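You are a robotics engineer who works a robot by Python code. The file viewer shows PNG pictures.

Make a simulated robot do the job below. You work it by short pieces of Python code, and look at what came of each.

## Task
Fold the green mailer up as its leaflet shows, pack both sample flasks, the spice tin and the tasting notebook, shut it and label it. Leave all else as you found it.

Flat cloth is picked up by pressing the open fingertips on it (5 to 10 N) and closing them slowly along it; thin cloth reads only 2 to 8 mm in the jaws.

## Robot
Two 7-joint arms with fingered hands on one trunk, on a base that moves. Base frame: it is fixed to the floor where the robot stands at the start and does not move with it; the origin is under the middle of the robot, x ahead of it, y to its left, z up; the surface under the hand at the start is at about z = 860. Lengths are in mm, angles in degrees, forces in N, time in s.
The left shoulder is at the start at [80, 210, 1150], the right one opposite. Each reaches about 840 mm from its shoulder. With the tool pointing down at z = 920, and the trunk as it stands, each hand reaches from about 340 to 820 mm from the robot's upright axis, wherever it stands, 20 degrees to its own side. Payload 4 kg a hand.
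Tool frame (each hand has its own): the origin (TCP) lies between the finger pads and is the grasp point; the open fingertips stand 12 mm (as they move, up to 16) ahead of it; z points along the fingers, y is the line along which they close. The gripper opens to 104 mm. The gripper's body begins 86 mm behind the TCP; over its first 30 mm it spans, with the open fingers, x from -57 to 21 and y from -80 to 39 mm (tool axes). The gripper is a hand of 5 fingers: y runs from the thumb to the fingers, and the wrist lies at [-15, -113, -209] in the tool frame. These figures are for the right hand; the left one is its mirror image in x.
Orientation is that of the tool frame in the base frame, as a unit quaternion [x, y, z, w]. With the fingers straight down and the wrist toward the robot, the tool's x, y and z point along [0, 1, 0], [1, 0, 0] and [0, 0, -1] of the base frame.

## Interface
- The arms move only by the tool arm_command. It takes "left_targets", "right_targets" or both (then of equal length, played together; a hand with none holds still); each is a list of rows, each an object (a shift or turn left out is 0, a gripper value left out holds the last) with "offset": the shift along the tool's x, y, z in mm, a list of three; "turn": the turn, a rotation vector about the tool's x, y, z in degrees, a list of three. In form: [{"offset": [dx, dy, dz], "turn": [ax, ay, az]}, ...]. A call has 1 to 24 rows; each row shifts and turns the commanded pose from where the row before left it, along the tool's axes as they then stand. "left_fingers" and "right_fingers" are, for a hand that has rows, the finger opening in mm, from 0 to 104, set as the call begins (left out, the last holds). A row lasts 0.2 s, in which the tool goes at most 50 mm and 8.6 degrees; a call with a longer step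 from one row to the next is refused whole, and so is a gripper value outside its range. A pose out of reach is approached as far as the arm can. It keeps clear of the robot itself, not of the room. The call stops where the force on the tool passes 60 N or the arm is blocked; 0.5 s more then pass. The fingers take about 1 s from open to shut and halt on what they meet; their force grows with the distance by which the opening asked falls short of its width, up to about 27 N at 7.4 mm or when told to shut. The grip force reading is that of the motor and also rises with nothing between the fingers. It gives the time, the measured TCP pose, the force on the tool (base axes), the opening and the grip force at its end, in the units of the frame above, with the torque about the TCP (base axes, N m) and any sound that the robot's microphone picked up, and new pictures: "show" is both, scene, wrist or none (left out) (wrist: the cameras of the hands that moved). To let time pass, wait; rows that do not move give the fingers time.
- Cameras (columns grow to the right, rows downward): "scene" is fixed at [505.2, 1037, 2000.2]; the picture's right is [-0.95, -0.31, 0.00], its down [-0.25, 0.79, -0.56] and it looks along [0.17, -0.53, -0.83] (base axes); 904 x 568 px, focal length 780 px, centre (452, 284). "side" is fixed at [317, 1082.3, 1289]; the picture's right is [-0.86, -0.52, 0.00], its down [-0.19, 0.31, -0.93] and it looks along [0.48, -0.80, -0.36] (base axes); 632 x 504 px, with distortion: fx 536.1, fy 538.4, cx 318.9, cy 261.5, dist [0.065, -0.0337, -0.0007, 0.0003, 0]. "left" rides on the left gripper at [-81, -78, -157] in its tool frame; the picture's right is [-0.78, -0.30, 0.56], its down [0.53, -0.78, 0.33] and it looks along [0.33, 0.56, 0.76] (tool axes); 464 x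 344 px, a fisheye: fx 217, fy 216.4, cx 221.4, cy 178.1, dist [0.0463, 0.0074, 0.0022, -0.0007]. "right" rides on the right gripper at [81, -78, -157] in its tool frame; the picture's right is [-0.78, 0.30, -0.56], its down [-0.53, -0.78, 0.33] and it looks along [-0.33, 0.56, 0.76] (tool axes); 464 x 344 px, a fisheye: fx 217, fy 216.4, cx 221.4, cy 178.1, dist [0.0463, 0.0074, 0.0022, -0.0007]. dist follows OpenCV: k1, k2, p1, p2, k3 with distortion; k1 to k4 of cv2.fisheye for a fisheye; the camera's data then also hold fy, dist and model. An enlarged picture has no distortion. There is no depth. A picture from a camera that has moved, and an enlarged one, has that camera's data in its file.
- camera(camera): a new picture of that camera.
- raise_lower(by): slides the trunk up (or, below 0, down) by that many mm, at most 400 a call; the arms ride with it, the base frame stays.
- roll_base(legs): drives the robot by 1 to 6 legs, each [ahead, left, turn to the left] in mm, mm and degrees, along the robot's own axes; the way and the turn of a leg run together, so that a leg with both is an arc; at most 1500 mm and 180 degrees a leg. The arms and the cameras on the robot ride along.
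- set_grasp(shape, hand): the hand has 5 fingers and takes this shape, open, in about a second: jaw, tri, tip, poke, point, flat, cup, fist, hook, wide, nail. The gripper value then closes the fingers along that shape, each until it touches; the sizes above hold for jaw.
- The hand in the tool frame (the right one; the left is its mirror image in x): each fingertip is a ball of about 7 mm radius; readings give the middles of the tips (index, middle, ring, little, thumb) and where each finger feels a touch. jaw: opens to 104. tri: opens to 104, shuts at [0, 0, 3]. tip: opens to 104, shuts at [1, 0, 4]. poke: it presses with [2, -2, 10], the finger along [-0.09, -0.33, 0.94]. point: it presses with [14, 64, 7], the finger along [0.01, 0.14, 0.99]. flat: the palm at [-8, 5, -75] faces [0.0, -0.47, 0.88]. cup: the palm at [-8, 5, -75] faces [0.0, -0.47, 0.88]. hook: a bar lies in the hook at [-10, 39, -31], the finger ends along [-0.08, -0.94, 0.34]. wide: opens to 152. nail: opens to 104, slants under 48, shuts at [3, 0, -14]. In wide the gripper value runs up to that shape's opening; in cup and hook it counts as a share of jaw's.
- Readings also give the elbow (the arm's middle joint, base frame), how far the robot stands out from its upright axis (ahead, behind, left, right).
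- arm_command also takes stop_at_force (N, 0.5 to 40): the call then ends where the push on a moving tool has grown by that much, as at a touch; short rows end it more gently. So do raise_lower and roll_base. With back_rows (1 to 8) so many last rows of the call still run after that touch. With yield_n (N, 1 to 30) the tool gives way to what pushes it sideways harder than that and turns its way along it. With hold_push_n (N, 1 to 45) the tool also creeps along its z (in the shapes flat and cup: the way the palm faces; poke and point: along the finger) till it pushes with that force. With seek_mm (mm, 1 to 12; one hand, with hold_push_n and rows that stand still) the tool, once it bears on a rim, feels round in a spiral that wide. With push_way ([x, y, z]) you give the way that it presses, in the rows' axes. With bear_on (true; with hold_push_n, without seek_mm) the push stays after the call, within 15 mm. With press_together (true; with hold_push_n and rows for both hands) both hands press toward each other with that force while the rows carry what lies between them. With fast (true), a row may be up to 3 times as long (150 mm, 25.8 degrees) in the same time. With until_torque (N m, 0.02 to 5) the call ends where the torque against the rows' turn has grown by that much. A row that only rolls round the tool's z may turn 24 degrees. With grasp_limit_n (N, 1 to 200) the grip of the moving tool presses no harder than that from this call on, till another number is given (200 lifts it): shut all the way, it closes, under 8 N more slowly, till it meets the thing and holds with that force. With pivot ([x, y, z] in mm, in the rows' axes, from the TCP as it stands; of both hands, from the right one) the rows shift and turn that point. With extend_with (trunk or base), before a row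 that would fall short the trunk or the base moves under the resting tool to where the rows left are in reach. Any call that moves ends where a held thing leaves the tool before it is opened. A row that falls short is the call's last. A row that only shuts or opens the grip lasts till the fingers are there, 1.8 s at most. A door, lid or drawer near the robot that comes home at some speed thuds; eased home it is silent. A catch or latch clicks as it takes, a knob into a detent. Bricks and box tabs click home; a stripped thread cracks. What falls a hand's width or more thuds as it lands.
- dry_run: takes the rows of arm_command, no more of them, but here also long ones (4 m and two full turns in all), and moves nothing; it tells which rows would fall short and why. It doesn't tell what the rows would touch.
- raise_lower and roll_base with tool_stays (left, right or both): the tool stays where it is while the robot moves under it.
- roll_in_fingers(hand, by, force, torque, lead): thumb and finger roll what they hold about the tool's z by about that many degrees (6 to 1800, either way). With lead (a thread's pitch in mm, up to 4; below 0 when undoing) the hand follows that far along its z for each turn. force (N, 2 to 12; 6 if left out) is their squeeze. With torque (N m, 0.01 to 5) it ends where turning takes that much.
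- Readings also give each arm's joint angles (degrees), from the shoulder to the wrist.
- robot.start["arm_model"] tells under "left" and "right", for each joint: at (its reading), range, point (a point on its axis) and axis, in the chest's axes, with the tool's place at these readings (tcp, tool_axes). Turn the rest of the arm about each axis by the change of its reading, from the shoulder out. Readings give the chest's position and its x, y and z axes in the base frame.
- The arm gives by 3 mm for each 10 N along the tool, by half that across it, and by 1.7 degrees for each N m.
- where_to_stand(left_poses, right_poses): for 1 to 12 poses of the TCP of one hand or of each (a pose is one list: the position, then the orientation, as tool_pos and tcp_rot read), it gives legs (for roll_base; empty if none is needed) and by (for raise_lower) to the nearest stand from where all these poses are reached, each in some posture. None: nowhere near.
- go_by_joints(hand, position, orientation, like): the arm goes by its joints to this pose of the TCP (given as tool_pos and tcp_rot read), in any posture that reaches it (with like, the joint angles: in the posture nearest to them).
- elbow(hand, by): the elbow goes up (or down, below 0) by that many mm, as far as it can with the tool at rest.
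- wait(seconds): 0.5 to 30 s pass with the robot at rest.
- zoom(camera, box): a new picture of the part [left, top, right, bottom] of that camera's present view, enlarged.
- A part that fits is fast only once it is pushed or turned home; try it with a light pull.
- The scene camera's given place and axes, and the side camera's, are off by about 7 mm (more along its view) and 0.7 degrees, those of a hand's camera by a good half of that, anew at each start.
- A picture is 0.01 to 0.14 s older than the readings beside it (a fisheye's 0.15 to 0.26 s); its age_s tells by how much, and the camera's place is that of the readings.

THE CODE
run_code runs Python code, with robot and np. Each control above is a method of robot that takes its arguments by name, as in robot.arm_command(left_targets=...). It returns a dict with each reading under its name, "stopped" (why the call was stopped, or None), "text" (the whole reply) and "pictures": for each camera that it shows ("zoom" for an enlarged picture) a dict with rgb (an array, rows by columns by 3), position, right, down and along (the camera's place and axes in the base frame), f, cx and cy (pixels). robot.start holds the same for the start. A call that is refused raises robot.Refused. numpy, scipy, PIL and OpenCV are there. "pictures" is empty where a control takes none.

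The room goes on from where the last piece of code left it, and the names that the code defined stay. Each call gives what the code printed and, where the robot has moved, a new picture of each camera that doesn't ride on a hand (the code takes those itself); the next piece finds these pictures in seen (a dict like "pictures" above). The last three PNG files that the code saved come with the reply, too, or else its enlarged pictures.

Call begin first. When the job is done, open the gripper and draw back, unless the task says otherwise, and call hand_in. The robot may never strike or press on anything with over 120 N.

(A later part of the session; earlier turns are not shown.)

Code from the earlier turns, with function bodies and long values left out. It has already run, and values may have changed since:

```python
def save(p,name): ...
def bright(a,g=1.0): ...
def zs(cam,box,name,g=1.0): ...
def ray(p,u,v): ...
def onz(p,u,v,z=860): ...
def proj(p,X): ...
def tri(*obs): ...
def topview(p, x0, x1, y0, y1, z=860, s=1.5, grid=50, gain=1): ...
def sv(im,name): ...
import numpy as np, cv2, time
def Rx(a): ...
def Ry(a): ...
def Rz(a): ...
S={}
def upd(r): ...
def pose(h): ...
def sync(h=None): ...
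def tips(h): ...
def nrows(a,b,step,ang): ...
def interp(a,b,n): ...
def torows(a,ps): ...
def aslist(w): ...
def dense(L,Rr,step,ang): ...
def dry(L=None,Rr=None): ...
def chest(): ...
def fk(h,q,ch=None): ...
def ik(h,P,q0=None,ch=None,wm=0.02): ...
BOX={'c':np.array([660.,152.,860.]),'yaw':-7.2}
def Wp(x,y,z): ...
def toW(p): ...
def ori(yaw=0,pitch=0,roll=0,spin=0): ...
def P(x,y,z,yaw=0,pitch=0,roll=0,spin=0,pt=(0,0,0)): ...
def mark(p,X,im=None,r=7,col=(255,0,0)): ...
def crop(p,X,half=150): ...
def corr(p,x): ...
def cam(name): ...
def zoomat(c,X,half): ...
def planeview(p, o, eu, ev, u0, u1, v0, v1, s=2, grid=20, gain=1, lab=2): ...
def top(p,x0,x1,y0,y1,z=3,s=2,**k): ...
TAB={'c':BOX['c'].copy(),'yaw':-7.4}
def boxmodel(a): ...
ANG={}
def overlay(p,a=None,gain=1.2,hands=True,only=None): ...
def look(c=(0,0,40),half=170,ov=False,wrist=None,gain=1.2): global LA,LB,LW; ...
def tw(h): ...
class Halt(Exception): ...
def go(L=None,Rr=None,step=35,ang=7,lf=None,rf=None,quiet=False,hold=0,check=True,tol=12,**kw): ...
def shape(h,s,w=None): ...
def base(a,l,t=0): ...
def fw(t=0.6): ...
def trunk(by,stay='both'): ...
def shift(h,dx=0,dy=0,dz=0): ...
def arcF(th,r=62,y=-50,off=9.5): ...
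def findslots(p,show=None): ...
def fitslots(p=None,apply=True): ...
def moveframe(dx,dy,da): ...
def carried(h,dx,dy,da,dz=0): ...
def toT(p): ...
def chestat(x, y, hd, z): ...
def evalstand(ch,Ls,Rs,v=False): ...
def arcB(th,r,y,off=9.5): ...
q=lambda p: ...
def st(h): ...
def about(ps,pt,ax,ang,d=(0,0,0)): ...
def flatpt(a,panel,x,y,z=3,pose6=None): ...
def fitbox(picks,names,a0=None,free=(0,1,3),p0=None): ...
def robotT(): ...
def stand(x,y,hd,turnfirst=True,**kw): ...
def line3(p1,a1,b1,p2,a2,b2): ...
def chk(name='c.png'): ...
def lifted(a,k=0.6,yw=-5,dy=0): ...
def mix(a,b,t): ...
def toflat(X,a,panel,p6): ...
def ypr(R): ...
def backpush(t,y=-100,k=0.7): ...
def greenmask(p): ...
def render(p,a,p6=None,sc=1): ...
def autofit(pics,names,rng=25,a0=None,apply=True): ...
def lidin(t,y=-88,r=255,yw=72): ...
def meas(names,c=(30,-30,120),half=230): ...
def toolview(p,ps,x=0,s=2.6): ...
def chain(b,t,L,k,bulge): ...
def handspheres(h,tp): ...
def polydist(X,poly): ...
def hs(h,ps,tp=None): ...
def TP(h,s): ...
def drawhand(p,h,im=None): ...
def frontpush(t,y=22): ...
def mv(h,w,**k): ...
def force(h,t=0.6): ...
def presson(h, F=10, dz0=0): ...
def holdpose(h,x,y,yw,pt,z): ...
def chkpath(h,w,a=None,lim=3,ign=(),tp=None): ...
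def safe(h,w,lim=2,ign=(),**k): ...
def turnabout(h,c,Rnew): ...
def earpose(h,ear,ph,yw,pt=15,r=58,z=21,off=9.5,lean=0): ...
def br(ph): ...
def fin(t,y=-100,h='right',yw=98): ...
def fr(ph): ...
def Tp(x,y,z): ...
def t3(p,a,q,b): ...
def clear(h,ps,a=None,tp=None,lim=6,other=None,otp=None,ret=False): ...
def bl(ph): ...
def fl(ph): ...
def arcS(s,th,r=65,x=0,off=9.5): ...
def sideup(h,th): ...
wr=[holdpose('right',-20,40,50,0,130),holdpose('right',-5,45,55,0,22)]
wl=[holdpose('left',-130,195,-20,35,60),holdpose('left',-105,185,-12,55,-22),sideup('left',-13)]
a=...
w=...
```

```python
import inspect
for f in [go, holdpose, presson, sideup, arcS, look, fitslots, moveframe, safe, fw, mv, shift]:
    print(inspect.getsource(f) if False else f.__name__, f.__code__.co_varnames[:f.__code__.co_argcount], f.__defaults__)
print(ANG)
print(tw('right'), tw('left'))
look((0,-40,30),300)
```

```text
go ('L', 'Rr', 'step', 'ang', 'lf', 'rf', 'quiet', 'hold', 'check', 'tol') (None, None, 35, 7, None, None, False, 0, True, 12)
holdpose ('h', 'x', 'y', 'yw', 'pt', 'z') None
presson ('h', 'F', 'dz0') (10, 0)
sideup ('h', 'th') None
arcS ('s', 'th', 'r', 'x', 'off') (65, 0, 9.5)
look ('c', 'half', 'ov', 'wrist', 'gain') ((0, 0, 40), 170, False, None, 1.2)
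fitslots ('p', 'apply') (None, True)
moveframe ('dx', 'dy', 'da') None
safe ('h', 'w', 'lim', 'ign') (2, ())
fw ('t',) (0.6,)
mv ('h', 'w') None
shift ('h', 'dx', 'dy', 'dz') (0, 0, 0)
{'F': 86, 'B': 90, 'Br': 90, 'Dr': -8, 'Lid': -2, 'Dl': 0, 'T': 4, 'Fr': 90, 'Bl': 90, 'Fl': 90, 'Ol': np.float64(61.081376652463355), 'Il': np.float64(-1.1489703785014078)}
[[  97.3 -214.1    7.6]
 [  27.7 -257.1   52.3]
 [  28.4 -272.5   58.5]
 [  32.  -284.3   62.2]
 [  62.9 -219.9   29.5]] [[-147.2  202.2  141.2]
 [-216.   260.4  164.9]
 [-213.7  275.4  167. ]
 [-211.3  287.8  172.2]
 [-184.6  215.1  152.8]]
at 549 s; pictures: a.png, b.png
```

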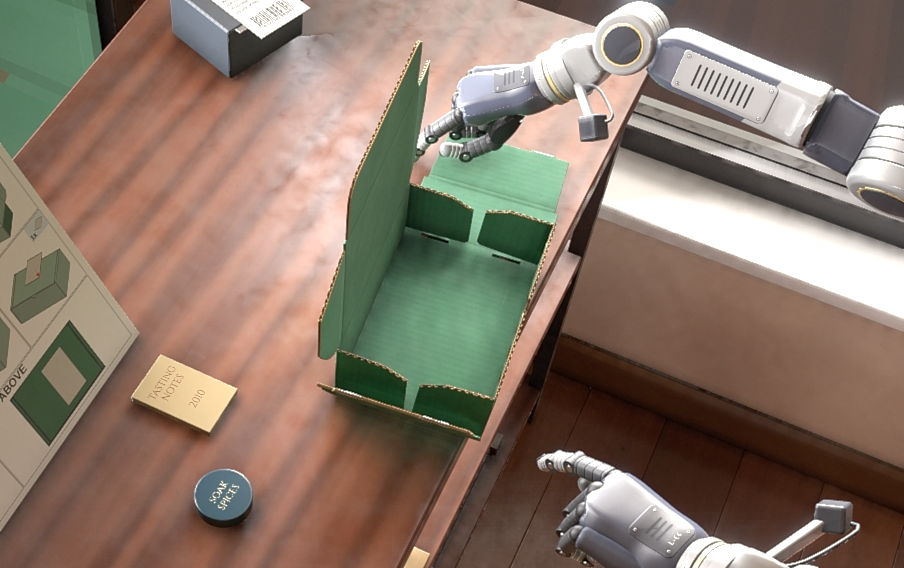

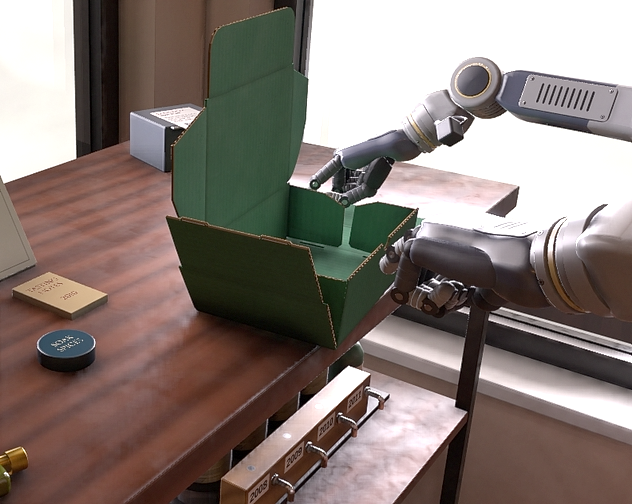

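```python
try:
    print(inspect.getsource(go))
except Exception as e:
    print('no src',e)
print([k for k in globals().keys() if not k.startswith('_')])
print(S.keys())
print(S['text'])
for th in [-13,-5,5,18,35,60,86,93]:
    w=sideup('right',th); print(th, w)
print(arcS(1,90), arcS(-1,90), arcS(-1,0))
print(BOX, TAB)
```

```text
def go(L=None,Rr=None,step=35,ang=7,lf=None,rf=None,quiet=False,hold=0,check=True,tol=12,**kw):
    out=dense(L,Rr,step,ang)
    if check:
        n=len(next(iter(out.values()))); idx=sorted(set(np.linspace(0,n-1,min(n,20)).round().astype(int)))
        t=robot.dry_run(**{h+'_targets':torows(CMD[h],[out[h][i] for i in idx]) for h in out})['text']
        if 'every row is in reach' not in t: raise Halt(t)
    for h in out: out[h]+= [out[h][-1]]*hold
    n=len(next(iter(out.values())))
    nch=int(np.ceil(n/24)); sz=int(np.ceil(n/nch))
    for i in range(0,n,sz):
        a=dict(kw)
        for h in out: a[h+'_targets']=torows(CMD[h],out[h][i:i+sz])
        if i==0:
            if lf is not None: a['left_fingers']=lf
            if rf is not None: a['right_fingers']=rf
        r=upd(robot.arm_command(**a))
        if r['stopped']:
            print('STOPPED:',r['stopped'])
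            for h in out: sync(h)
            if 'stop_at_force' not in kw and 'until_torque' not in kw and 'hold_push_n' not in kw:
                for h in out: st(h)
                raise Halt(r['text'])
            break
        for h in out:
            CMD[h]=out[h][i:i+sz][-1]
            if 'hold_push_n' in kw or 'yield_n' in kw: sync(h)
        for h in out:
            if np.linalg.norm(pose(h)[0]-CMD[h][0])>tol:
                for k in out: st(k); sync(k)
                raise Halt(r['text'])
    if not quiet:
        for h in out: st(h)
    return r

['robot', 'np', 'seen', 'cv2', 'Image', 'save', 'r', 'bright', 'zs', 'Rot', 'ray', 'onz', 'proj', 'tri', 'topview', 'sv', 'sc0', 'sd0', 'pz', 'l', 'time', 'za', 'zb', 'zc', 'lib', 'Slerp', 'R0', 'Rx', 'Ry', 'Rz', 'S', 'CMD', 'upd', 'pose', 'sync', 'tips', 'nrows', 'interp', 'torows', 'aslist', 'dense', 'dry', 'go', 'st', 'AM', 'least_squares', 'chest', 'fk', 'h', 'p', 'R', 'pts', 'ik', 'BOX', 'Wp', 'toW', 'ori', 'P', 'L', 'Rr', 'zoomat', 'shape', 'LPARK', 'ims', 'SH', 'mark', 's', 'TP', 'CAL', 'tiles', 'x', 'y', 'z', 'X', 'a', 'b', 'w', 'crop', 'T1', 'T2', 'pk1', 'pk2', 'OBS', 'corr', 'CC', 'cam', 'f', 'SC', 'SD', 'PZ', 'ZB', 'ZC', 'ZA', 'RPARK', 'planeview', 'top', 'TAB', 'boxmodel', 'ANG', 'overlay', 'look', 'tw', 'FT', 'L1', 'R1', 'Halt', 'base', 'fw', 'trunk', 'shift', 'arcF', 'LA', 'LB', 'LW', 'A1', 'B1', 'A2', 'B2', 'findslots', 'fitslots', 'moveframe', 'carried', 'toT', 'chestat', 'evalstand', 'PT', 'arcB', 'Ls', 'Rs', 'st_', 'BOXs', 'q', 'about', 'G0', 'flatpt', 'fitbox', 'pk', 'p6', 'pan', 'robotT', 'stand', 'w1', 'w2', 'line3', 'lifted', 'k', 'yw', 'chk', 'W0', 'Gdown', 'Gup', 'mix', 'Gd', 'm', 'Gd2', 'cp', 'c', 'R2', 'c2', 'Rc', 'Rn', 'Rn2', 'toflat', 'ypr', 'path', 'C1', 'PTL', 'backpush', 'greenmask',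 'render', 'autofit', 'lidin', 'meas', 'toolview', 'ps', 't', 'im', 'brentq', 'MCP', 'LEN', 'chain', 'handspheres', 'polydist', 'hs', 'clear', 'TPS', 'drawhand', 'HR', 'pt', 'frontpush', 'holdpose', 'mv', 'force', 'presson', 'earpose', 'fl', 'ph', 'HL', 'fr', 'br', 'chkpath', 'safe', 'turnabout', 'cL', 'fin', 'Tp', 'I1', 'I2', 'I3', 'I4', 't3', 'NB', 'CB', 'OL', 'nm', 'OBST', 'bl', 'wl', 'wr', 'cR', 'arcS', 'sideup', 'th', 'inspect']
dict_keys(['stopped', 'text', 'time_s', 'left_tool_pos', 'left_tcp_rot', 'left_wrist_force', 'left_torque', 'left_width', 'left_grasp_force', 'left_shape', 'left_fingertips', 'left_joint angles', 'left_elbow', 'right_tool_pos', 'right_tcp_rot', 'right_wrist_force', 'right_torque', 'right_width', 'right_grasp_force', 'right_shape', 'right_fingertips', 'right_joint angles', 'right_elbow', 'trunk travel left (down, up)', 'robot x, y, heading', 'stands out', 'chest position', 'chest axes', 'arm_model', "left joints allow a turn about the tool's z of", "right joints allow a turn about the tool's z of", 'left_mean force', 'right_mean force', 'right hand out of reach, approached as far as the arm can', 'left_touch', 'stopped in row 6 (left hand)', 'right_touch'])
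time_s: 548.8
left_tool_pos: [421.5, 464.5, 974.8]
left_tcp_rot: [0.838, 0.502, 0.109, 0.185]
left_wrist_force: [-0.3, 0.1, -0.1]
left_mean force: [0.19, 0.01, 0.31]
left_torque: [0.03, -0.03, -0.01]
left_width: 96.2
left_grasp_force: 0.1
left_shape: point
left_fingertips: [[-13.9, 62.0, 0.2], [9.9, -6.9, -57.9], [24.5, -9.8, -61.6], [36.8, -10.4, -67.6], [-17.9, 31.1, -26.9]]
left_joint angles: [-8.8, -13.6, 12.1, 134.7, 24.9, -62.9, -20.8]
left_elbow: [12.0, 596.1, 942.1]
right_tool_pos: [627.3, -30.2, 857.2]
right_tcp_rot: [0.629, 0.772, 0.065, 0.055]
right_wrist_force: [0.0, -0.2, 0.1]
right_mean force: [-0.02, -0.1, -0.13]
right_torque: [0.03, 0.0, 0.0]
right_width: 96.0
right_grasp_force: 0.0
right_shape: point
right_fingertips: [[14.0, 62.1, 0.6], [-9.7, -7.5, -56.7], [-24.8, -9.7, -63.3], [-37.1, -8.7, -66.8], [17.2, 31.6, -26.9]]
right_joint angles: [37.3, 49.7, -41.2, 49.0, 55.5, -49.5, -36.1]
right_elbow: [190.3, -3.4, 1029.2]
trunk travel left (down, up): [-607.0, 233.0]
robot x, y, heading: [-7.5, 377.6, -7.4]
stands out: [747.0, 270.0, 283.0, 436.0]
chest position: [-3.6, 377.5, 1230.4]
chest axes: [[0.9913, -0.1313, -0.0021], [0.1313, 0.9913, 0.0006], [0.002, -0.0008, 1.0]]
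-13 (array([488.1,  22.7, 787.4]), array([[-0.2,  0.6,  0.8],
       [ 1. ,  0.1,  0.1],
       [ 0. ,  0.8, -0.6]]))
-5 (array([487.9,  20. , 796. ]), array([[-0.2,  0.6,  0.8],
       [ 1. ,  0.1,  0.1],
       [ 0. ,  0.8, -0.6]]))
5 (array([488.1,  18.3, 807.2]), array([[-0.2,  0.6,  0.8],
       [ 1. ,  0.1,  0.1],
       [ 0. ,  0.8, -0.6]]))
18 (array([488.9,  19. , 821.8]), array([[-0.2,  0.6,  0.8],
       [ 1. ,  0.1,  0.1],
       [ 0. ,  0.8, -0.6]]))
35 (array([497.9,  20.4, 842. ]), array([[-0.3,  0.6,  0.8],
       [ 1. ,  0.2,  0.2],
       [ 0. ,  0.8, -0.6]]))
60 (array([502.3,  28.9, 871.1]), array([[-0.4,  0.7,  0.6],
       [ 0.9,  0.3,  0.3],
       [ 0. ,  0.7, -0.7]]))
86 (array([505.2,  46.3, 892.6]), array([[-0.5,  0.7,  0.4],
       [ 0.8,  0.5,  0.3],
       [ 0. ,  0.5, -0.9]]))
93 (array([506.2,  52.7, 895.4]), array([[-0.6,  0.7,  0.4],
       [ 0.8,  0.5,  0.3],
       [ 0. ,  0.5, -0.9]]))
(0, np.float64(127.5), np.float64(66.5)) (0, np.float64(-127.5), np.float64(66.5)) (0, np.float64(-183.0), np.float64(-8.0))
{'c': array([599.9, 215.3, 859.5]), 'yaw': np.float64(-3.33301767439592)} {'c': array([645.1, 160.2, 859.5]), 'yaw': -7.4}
at 549 s; pictures: none, as the robot has not moved
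```

```python
mv('right',shift('right',dz=-2.0),step=2,quiet=True,check=False); fw(); print(tw('right')[0])
f=force('right',0.5)[2]
if f<0.8:
    mv('right',shift('right',dz=-1.2),step=2,quiet=True,check=False); fw(); print(tw('right')[0])
```

```text
left F [-0.1 -0.4 -0.8] T [0.02, -0.01, -0.02] []
right F [ 0.2 -0.1 -0.9] T [-0.02, -0.01, 0.0] []
[ 100.4 -213.4    8.2]
left F [ 0.2 -0.2  0. ] T [-0.03, -0.0, 0.03] []
right F [ 0.  -0.3  2.4] T [0.05, -0.09, -0.02] [('right_touch', [[13.6, 62.2, 5.5], None, None, None, None])]
[  99.2 -213.9    5.5]
at 551 s; pictures: scene, side
```

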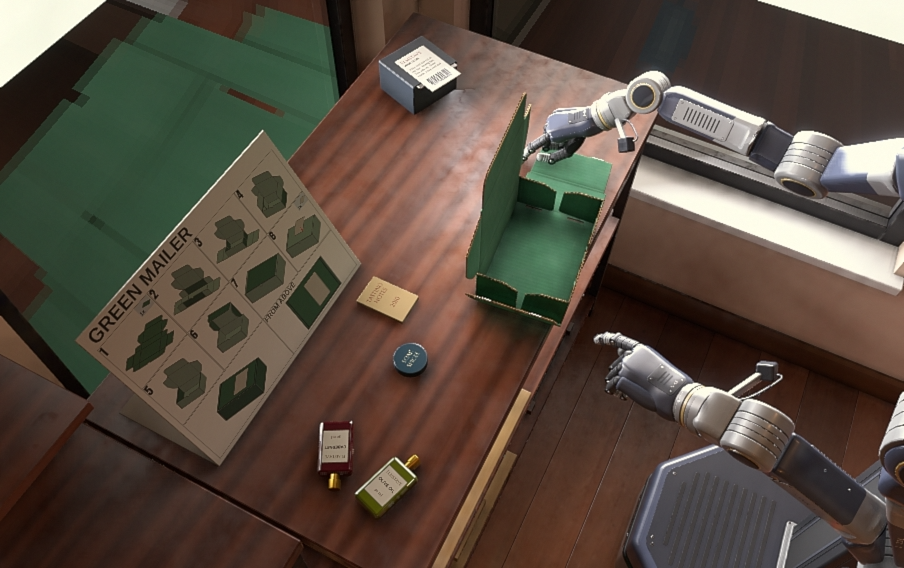

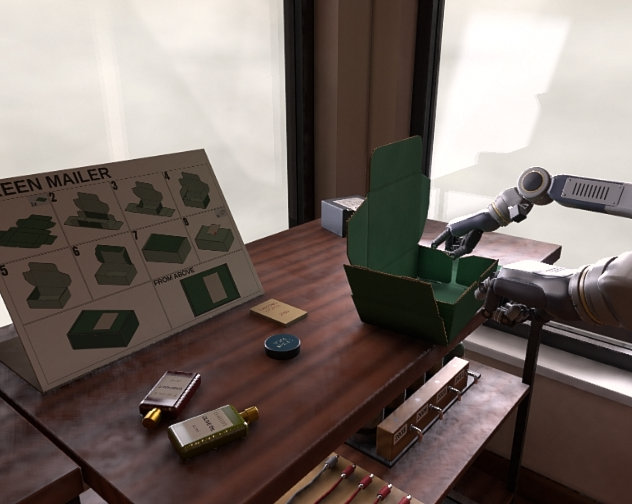

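```python
print(chkpath('right',shift('right',dx=-55),lim=6))
mv('right',shift('right',dx=-35),step=5,quiet=True,stop_at_force=8); fw(); print(tw('right')[0])
fitslots(apply=False)
look((0,-40,30),300,ov=True)
```

```text
[(-5.1, 'idx3', 'Ir', '2/5'), (-2.1, 'idx3', 'table', '0/5')]
left F [ 0.3  0.1 -0.8] T [-0.01, -0.01, 0.0] []
right F [1.6 0.1 0.9] T [0.04, -0.1, -0.05] [('right_touch', [[13.9, 60.7, 5.0], None, None, None, None])]
[  61.6 -213.9    5.5]
slots [[  29.1 -114.2]
 [ -52.  -110.5]]
shift [-6.3 -0.3 -2.6] res [-0.1  0.   0.1 -0. ]
at 554 s; pictures: scene, side, a.png, b.png
```

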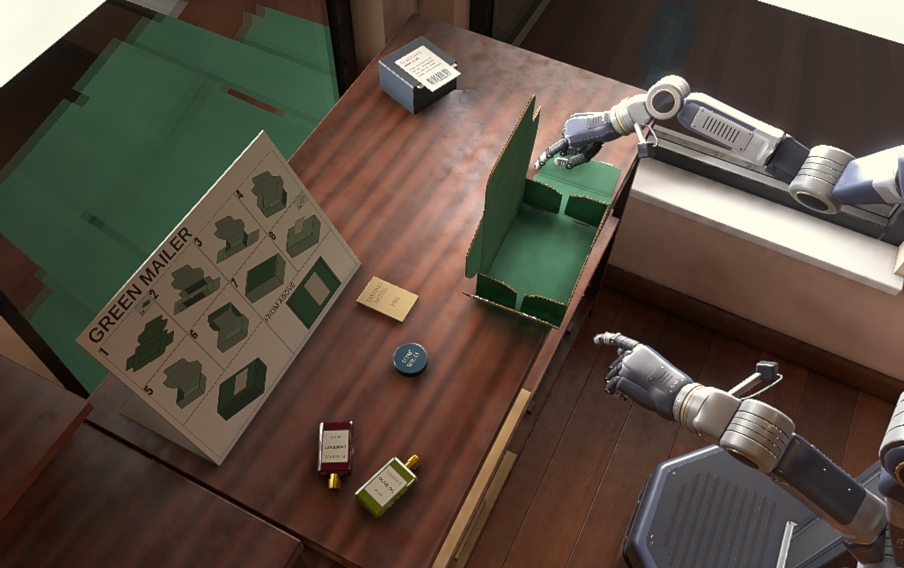

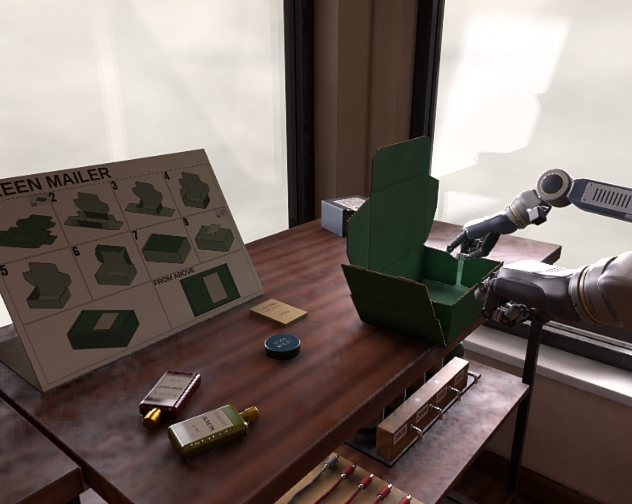

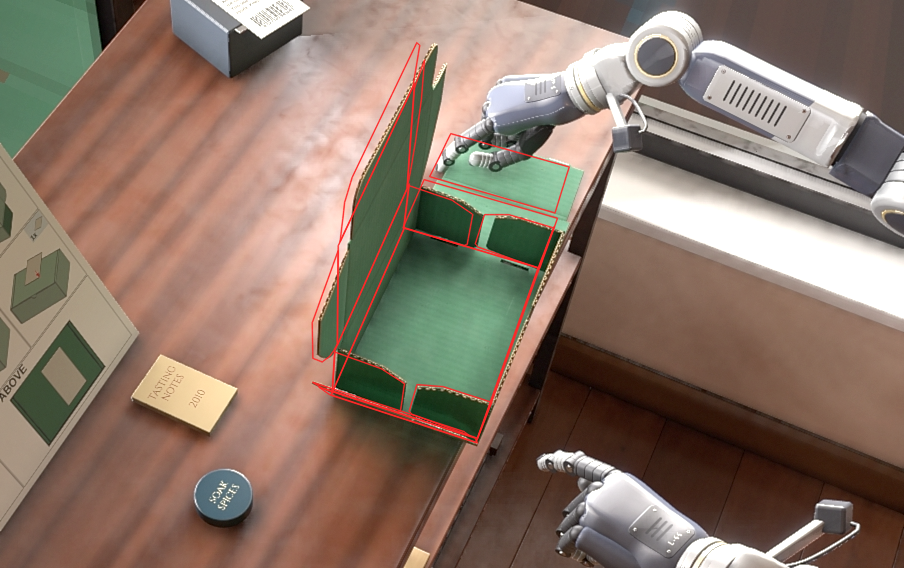

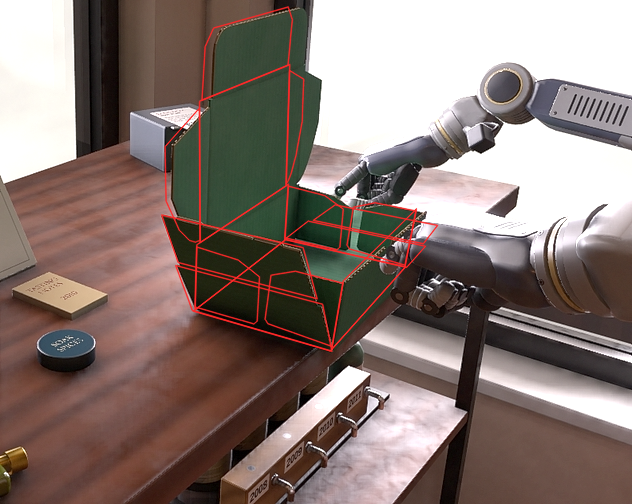

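```python
mv('right',shift('right',dx=-25),step=5,quiet=True,stop_at_force=8); fw(); print(tw('right')[0])
mv('right',shift('right',dx=6,dz=12),step=6,quiet=True)
moveframe(-12,0,-5)
fitslots()
print('flap front edge T',toT(Wp(-78,-183,0)),'table edge',-127+0.026*toT(Wp(-78,-183,0))[1])
look((0,-40,30),300,ov=True)
```

```text
left F [0.8 0.1 0.3] T [-0.03, 0.04, 0.04] []
right F [0.9 0.1 1.5] T [0.06, -0.09, 0.0] [('right_touch', [[14.0, 60.9, 5.7], None, None, None, None])]
[  36.4 -214.1    6.1]
box in table frame [-63.9  48.    0. ] -0.9
slots [[  32.5 -109.5]
 [ -48.5 -106. ]]
shift [-3.2  4.3 -2.5] res [-0.  0.  0. -0.]
box in table frame [-67.   52.4   0. ] -3.4
flap front edge T [-155.8 -125.6    0. ] table edge -130.2668579297598
at 557 s; pictures: scene, side, a.png, b.png
```

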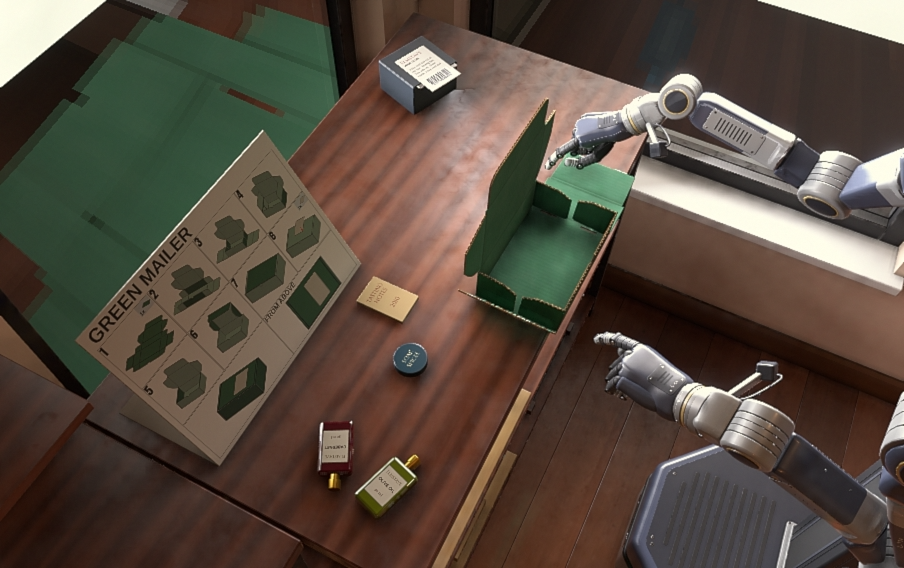

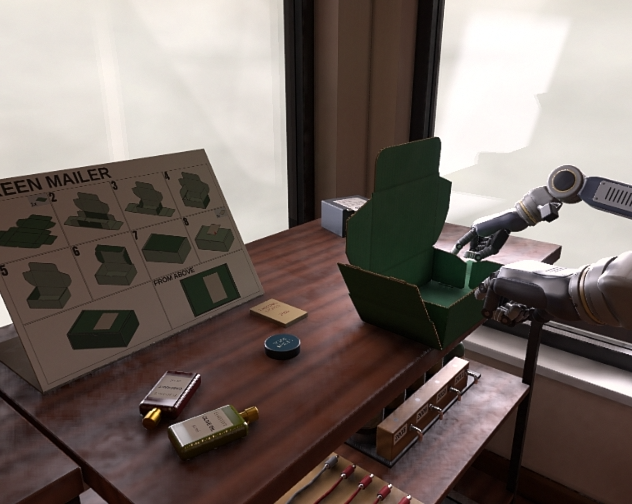

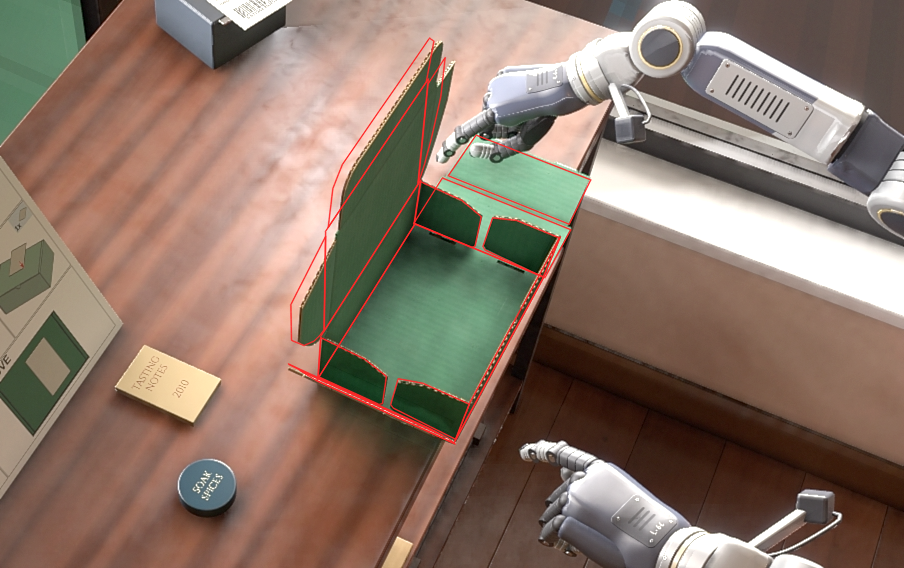

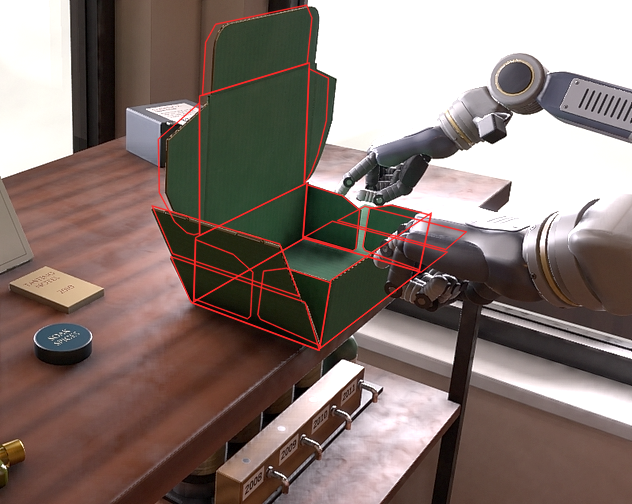

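```python
safe('right',[shift('right',dz=45), shift('right',dx=-60,dy=-20,dz=90)],lim=1)
p=zoomat('scene',Wp(-70,-200,0),130)
im=top(p,-160,40,-380,-100,z=0,s=3,gain=1.3); sv(im,'a.png'); sv(bright(p['rgb'],1.3),'b.png')
print([toW(Tp(-127+0.026*y,y,0)) for y in(-130,-220,-300)])
```

```text
right W [ -28.5 -263.9   95.6] err [-4.4  1.8 -0.3] ae 0.3 F [-0.7 -0.1  0. ] w 95.9 q [ 58  41 -43  87  50 -74 -26] elb [-507. -242.  136.]
[array([ -52.4, -185.8,    0. ]), array([ -49.4, -275.8,    0. ]), array([ -46.7, -355.8,    0. ])]
at 558 s; pictures: scene, side, a.png, b.png
```

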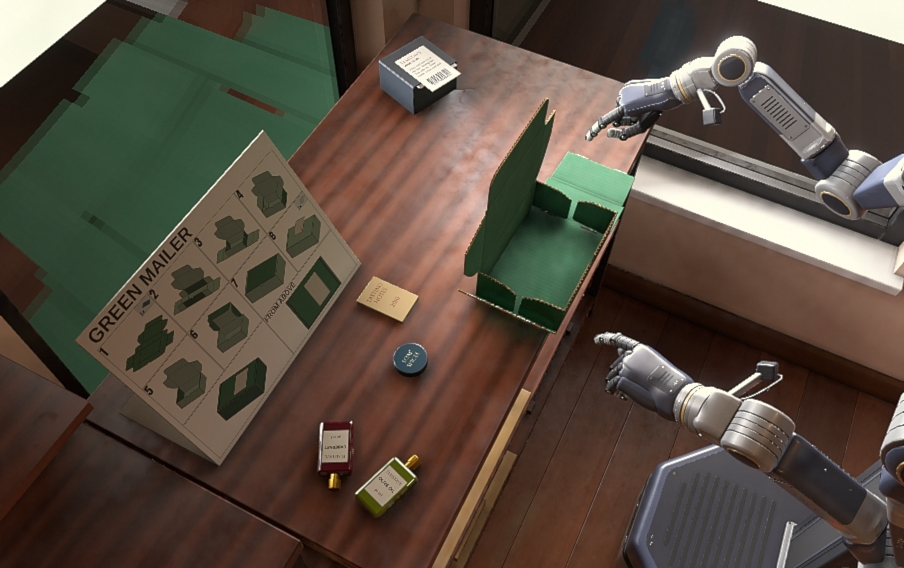

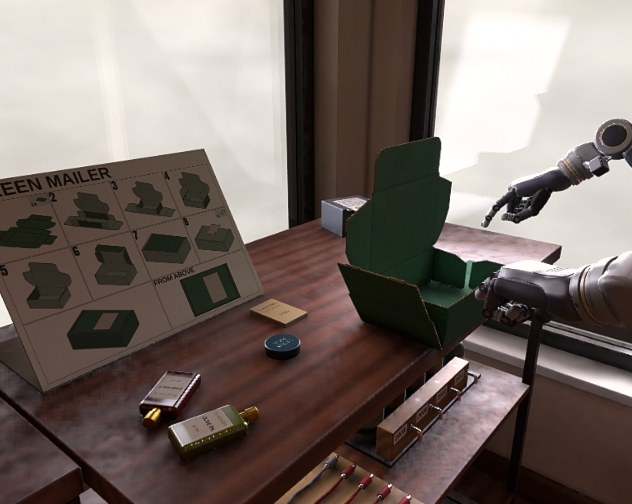

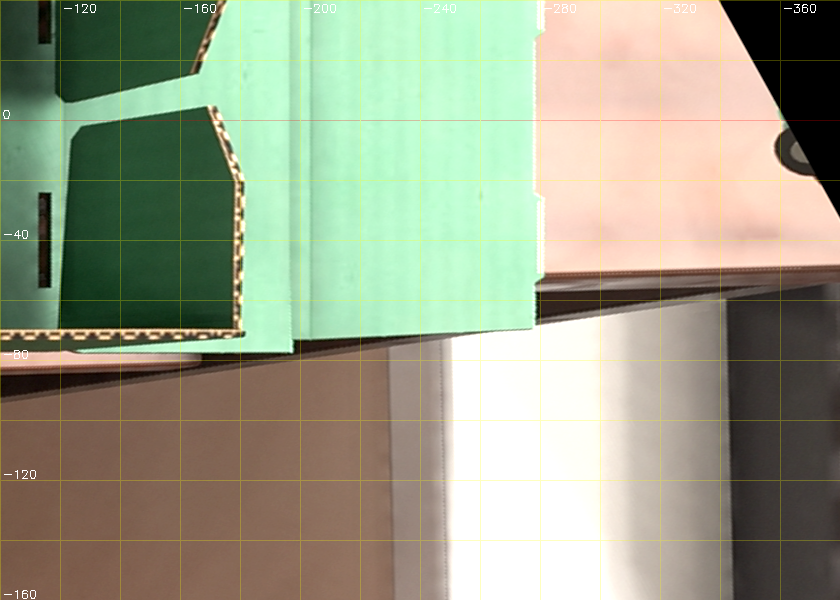

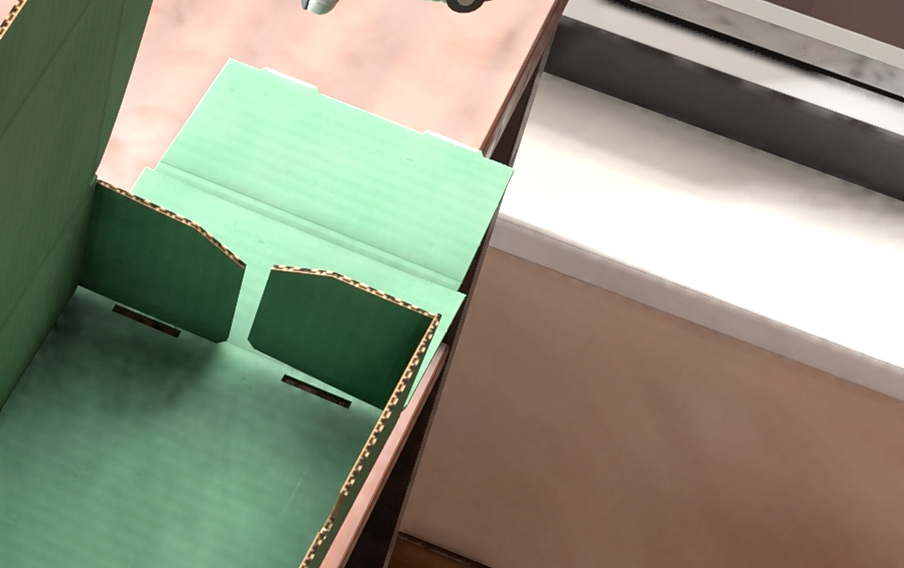

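```python
ANG.update(B=91,Lid=0)
wl=holdpose('left',-5,-45,-55,0,10)
print(clear('left',wl,lim=15))
print(chkpath('left',[holdpose('left',-110,90,-45,10,150),holdpose('left',-5,-45,-55,0,110),holdpose('left',-5,-45,-55,0,24)],lim=8))
wr=[holdpose('right',-130,-195,12,35,60),holdpose('right',-105,-185,12,55,-22)]+[sideup('right',t) for t in(-13,)]
print(chkpath('right',wr,lim=8))
for t in [-5,5,18,26,35,48,60,75,86,93]:
    a=dict(ANG,Or=max(t,0)); print(t,clear('right',sideup('right',t),a,lim=8,other=wl))
print(dry(None,wr+[sideup('right',t) for t in(0,18,35,60,93)]))
print(dry([holdpose('left',-110,90,-45,10,150),holdpose('left',-5,-45,-55,0,110),wl],None))
```

```text
idx3-base:1 idx3-table:4
[]
[(1.4, 'idx2', 'Or', '27/28'), (2.3, 'idx3', 'Or', '27/28')]
-5 idx2-Or:-6 idx3-Or:-6
5 idx3-Or:-8 idx2-Or:-6 idx2-Ir:7 idx3-Ir:7
18 idx2-Or:-8 idx3-Or:-8 idx2-Ir:4 idx3-Ir:4
26 idx2-Or:-8 idx3-Or:-8 idx2-Ir:0 idx3-Ir:1
35 idx2-Or:-8 idx3-Or:-8 idx2-Ir:-5 idx3-Ir:-1 idx1-Ir:7 idx1-Or:7
48 idx2-Ir:-7 idx2-Or:-6 idx3-Or:-6 idx3-Ir:-3 idx1-Ir:-1
60 idx2-Ir:-3 idx1-Ir:-3 idx2-Or:-3 idx3-Or:-3 idx3-Ir:-2
75 idx3-Or:0 idx2-Ir:0 idx3-Ir:0 idx2-Or:1 idx1-Ir:5
86 idx3-Or:0 idx2-Ir:3 idx3-Ir:3 idx2-Or:3
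93 idx3-Fr:0 idx3-Or:1 idx2-Ir:5 idx3-Ir:5 idx2-Or:5 idx2-Fr:5
every row is in reach
right fingertips at the last pose, as now bent (base frame): [[512.0, 110.0, 927.0], [443.0, 48.0, 941.0], [445.0, 32.0, 945.0], [450.0, 21.0, 949.0], [474.0, 94.0, 934.0]]
every row is in reach
left fingertips at the last pose, as now bent (base frame): [[572.0, 179.0, 871.0], [565.0, 252.0, 929.0], [578.0, 261.0, 933.0], [588.0, 266.0, 938.0], [555.0, 206.0, 898.0]]
at 558 s; pictures: scene, side
```

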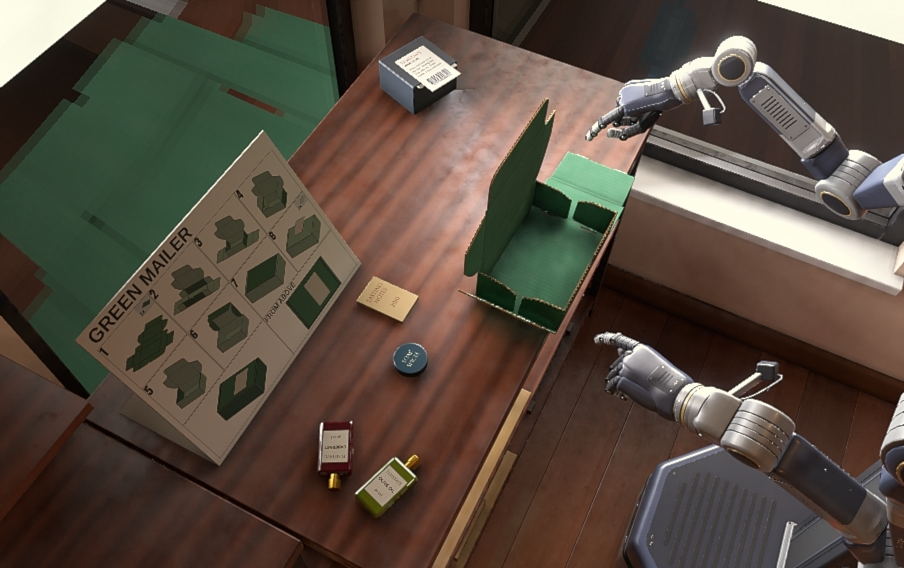

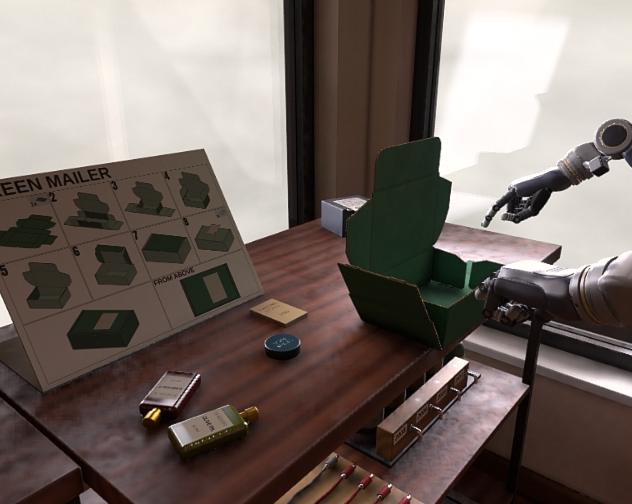

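```python
def arcI(s,th,r=55,x=0,off=9,al=90):
    d=lambda a:np.array([np.cos(np.radians(a)),np.sin(np.radians(a))]); n=lambda a:np.array([np.sin(np.radians(a)),-np.cos(np.radians(a))])
    q=np.array([118,1.5])+76*d(al)+6.5*d(al+th/2)+r*d(al+th)+off*n(al+th)
    return (x,s*q[0],q[1])
def tipp(h,xyz,yw,pt,roll=0): return P(*xyz,yw,pt,roll,pt=TP(h,'point')[0])
for hy in(-20,-10,0):
  wl=holdpose('left',0,hy,-50,5,10); print('hold y',hy)
  for th in(30,60,75,90,105):
    a=dict(ANG,Or=90,Ir=th); wr=tipp('right',arcI(-1,th,55,-35),38,30)
    print(th,'L',clear('left',wl,a,lim=15,other=wr),'| R',clear('right',wr,a,lim=8))
a=dict(ANG,Or=90,Ir=90); wr=tipp('right',arcI(-1,90,50,-40),38,30)
for yw,pt in((-50,5),(-55,15),(-65,15),(-75,20)):
    wl=tipp('left',arcI(-1,90,56,15),yw,pt); print('handover',yw,pt,clear('left',wl,a,lim=15,other=wr))
    wo=tipp('right',arcS(-1,90,62,-10),38,30)
    for th in(120,150,180):
        a2=dict(a,Ir=th); wl=tipp('left',arcI(-1,th,56,5),yw,pt); print('   ',th,clear('left',wl,a2,lim=12,other=wo))
```

```text
hold y -20
30 L idx3-base:1 idx3-table:4 th1-F:11 | R idx3-Ir:0
60 L idx3-base:1 idx3-table:4 th1-F:11 | R idx3-Ir:1
75 L idx3-base:1 idx3-table:4 th1-F:11 | R idx3-Ir:1
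90 L idx3-base:1 idx3-table:4 th1-F:11 | R idx3-Ir:1 th2-Ir:4 th3-Ir:4 th2-F:5 th3-F:5 mid2-Ir:6
105 L idx3-base:1 idx3-table:4 th1-F:11 | R th2-F:-9 th3-F:-9 mid2-Ir:-7 mid2-Or:-6 mid3-Or:-3 mid1-Ir:-3 th3-Ir:-2
hold y -10
30 L idx3-base:1 idx3-table:4 th1-F:11 | R idx3-Ir:0
60 L idx3-base:1 idx3-table:4 th1-F:11 | R idx3-Ir:1
75 L idx3-base:1 idx3-table:4 th1-F:11 | R idx3-Ir:1
90 L idx3-base:1 idx3-table:4 th1-F:11 | R idx3-Ir:1 th2-Ir:4 th3-Ir:4 th2-F:5 th3-F:5 mid2-Ir:6
105 L idx3-base:1 idx3-table:4 th1-F:11 | R th2-F:-9 th3-F:-9 mid2-Ir:-7 mid2-Or:-6 mid3-Or:-3 mid1-Ir:-3 th3-Ir:-2
hold y 0
30 L idx3-base:1 idx3-table:4 th1-F:11 | R idx3-Ir:0
60 L idx3-base:1 idx3-table:4 th1-F:11 | R idx3-Ir:1
75 L idx3-base:1 idx3-table:4 th1-F:11 | R idx3-Ir:1
90 L idx3-base:1 idx3-table:4 th1-F:11 | R idx3-Ir:1 th2-Ir:4 th3-Ir:4 th2-F:5 th3-F:5 mid2-Ir:6
105 L idx3-base:1 idx3-table:4 th1-F:11 | R th2-F:-9 th3-F:-9 mid2-Ir:-7 mid2-Or:-6 mid3-Or:-3 mid1-Ir:-3 th3-Ir:-2
handover -50 5 idx3-Ir:1
    120 idx3-Ir:1
    150 idx3-Ir:0 idx2-Ir:7
    180 idx2-Ir:-2 idx3-Ir:-2 idx2-Br:2 idx3-Br:2 idx1-Ir:3 idx2-Or:5 idx3-Or:5
handover -55 15 idx3-Ir:1
    120 idx3-Ir:1
    150 idx3-Ir:0 idx2-Ir:9
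    180 idx3-Ir:-0 idx2-Ir:1 idx3-Br:3 idx2-Br:4 idx3-Or:6 idx2-Or:7 idx3-Fr:7
handover -65 15 idx3-Ir:1
    120 idx3-Ir:1
    150 idx3-Ir:0 idx2-Ir:9
    180 idx3-Ir:-0 idx2-Ir:1 idx3-Br:4 idx2-Br:4 idx3-Or:6 idx2-Or:7 idx3-Fr:7
handover -75 20 idx3-Ir:1 palm-Lid:7 lit1-Lid:8 lit2-Lid:13
    120 idx3-Ir:1
    150 j6-Il:0 idx3-Ir:0 idx2-Ir:10
    180 idx3-Ir:0 idx2-Ir:2 idx3-Br:4 idx2-Br:6 idx3-Or:7 idx3-Fr:7 idx2-Or:8
at 558 s; pictures: none, as the robot has not moved
```

```python
safe('left',[holdpose('left',-110,90,-45,10,150),holdpose('left',0,-15,-55,5,110),holdpose('left',0,-15,-55,5,22)],lim=4)
presson('left',12,12)
safe('right',[holdpose('right',-130,-195,12,35,60),holdpose('right',-105,-185,12,55,-22)],lim=3)
mv('right',sideup('right',-14),step=8,stop_at_force=4); fw(); print(tw('right')[0])
look((-40,-120,30),170,ov=False,wrist='right')
```

```text
left W [-25.2  42.8  21. ] err [-1.  -0.2  3.6] ae 0.3 F [ 0.   0.3 -0.9] w 96.2 q [-17  40   2  64  27 -73 -44] elb [-424.  289.  128.]
left press 12.6 tip [  0.1 -14.1   7.8] [[-14.7, 64.7, 3.8], None, None, None, None]
right W [-140.9 -207.   -72.4] err [-3.5 -1.5 -0.5] ae 0.1 F [ 0.5 -0.9  0.2] w 95.9 q [  88  -16  -30   74   97  -67 -124] elb [-609.   20.   92.]
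right W [-103.8 -198.3  -72.6] err [-3.5  0.   0.5] ae 0.1 F [ 0.3 -0.1 -0.8] w 95.9 q [  88  -12  -41   70  104  -58 -126] elb [-611.   -2.   84.]
left F [-0.6 -1.2 12.5] T [-0.73, -0.3, -0.06] [('left_touch', [[-15.3, 62.7, 5.2], None, None, None, None])]
right F [ 0.3  0.1 -0.3] T [0.03, -0.03, -0.03] []
[ -71.8 -177.1  -21.6]
at 574 s; pictures: scene, side, a.png, b.png, c.png
```

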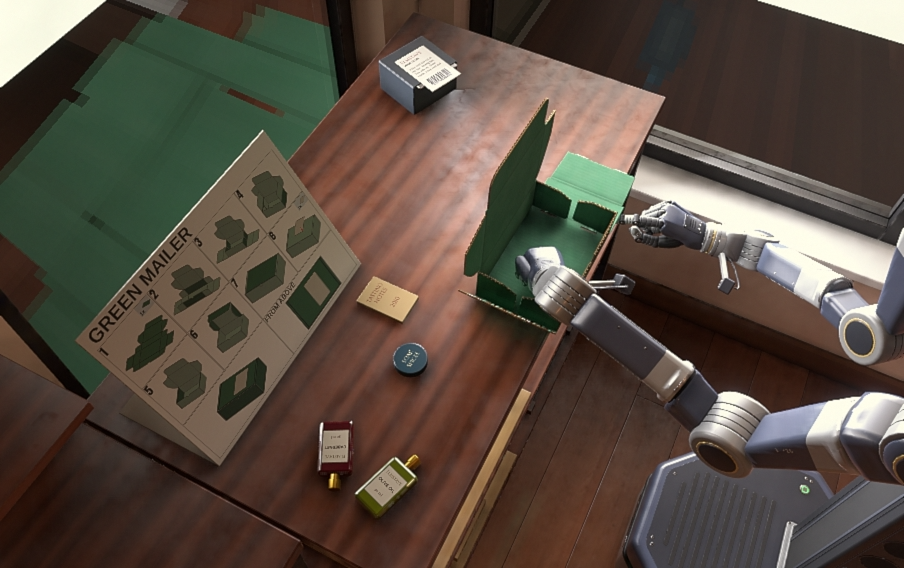

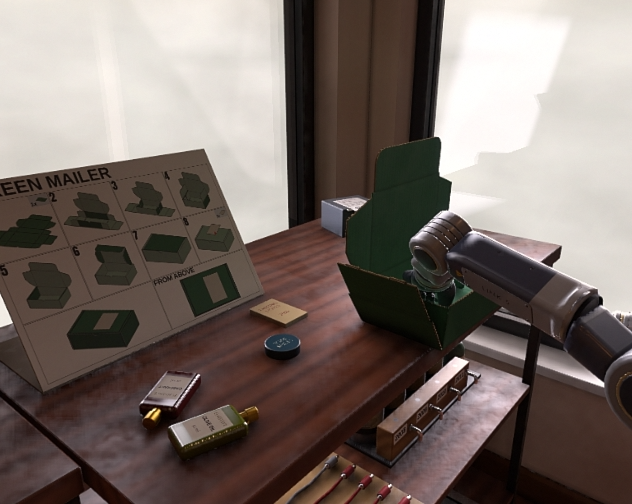

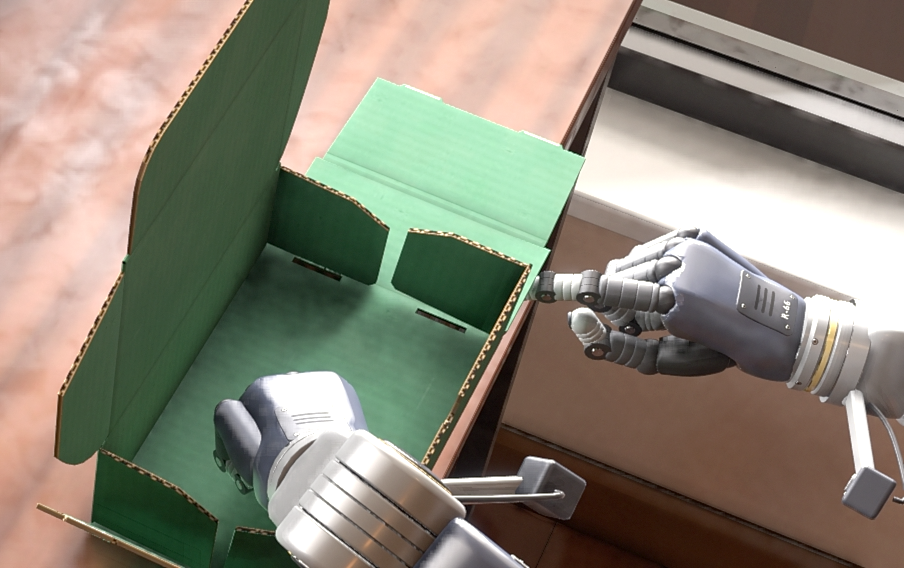

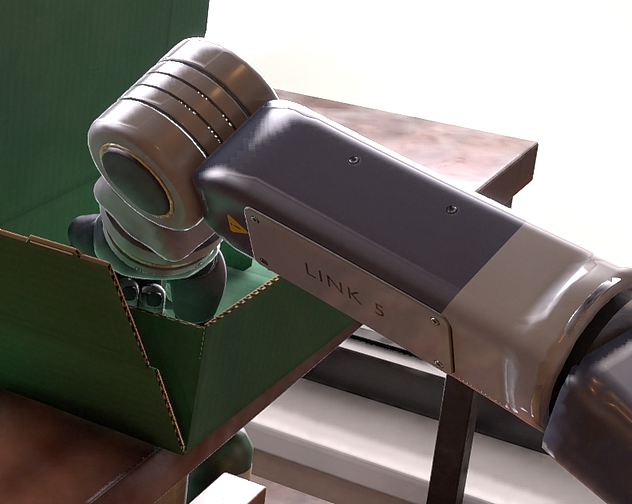

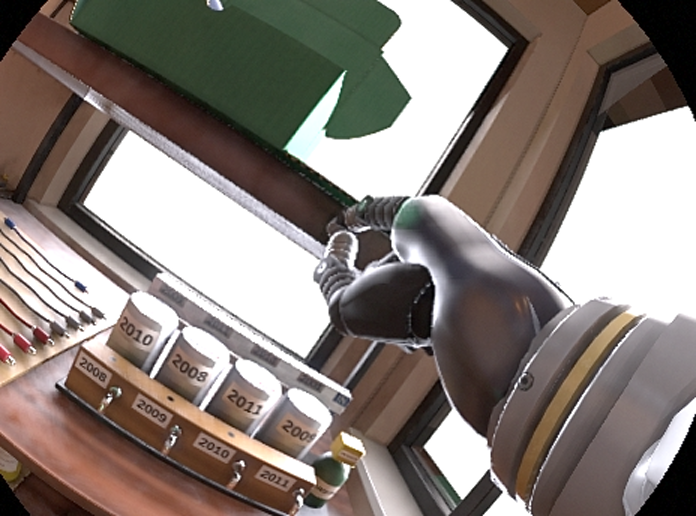

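```python
def off(ps,dx=0,dy=0,dz=0): return (ps[0]+Rz(BOX['yaw'])@np.array([dx,dy,dz],float),ps[1])
for seq in ([-13,-5,5],[18,26],[35,48]):
    r=mv('right',[off(sideup('right',t),4) for t in seq],step=7,stop_at_force=7,quiet=True); fw(0.5); print(tw('right')[0])
    if r['stopped']: break
ANG['Or']=55
look((0,-120,50),190,ov=True)
```

```text
left F [-1.4 -1.3 11.4] T [-0.71, -0.29, -0.05] [('left_touch', [[-15.1, 64.0, 4.6], None, None, None, None])]
right F [-0.3  1.3 -1.4] T [-0.07, -0.0, 0.01] [('right_touch', [[13.2, 67.6, -17.0], None, None, None, None])]
[ -65.9 -180.9   -1.5]
left F [-0.8 -0.4 11.9] T [-0.75, -0.31, -0.03] [('left_touch', [[-15.3, 64.9, 4.8], None, None, None, None])]
right F [-1.  -0.8 -0.8] T [0.04, -0.02, 0.02] [('right_touch', [[17.2, 65.7, -21.2], None, None, None, None])]
[ -59.9 -180.2   22.8]
left F [ 0.  -1.3 10.8] T [-0.68, -0.29, -0.01] [('left_touch', [[-14.2, 64.6, 4.5], None, None, None, None])]
right F [ 0.2 -0.3 -1. ] T [0.04, -0.01, -0.06] [('right_touch', [[19.8, 64.8, -23.8], None, None, None, None])]
[ -53.7 -169.7   44.4]
at 580 s; pictures: scene, side, a.png, b.png
```

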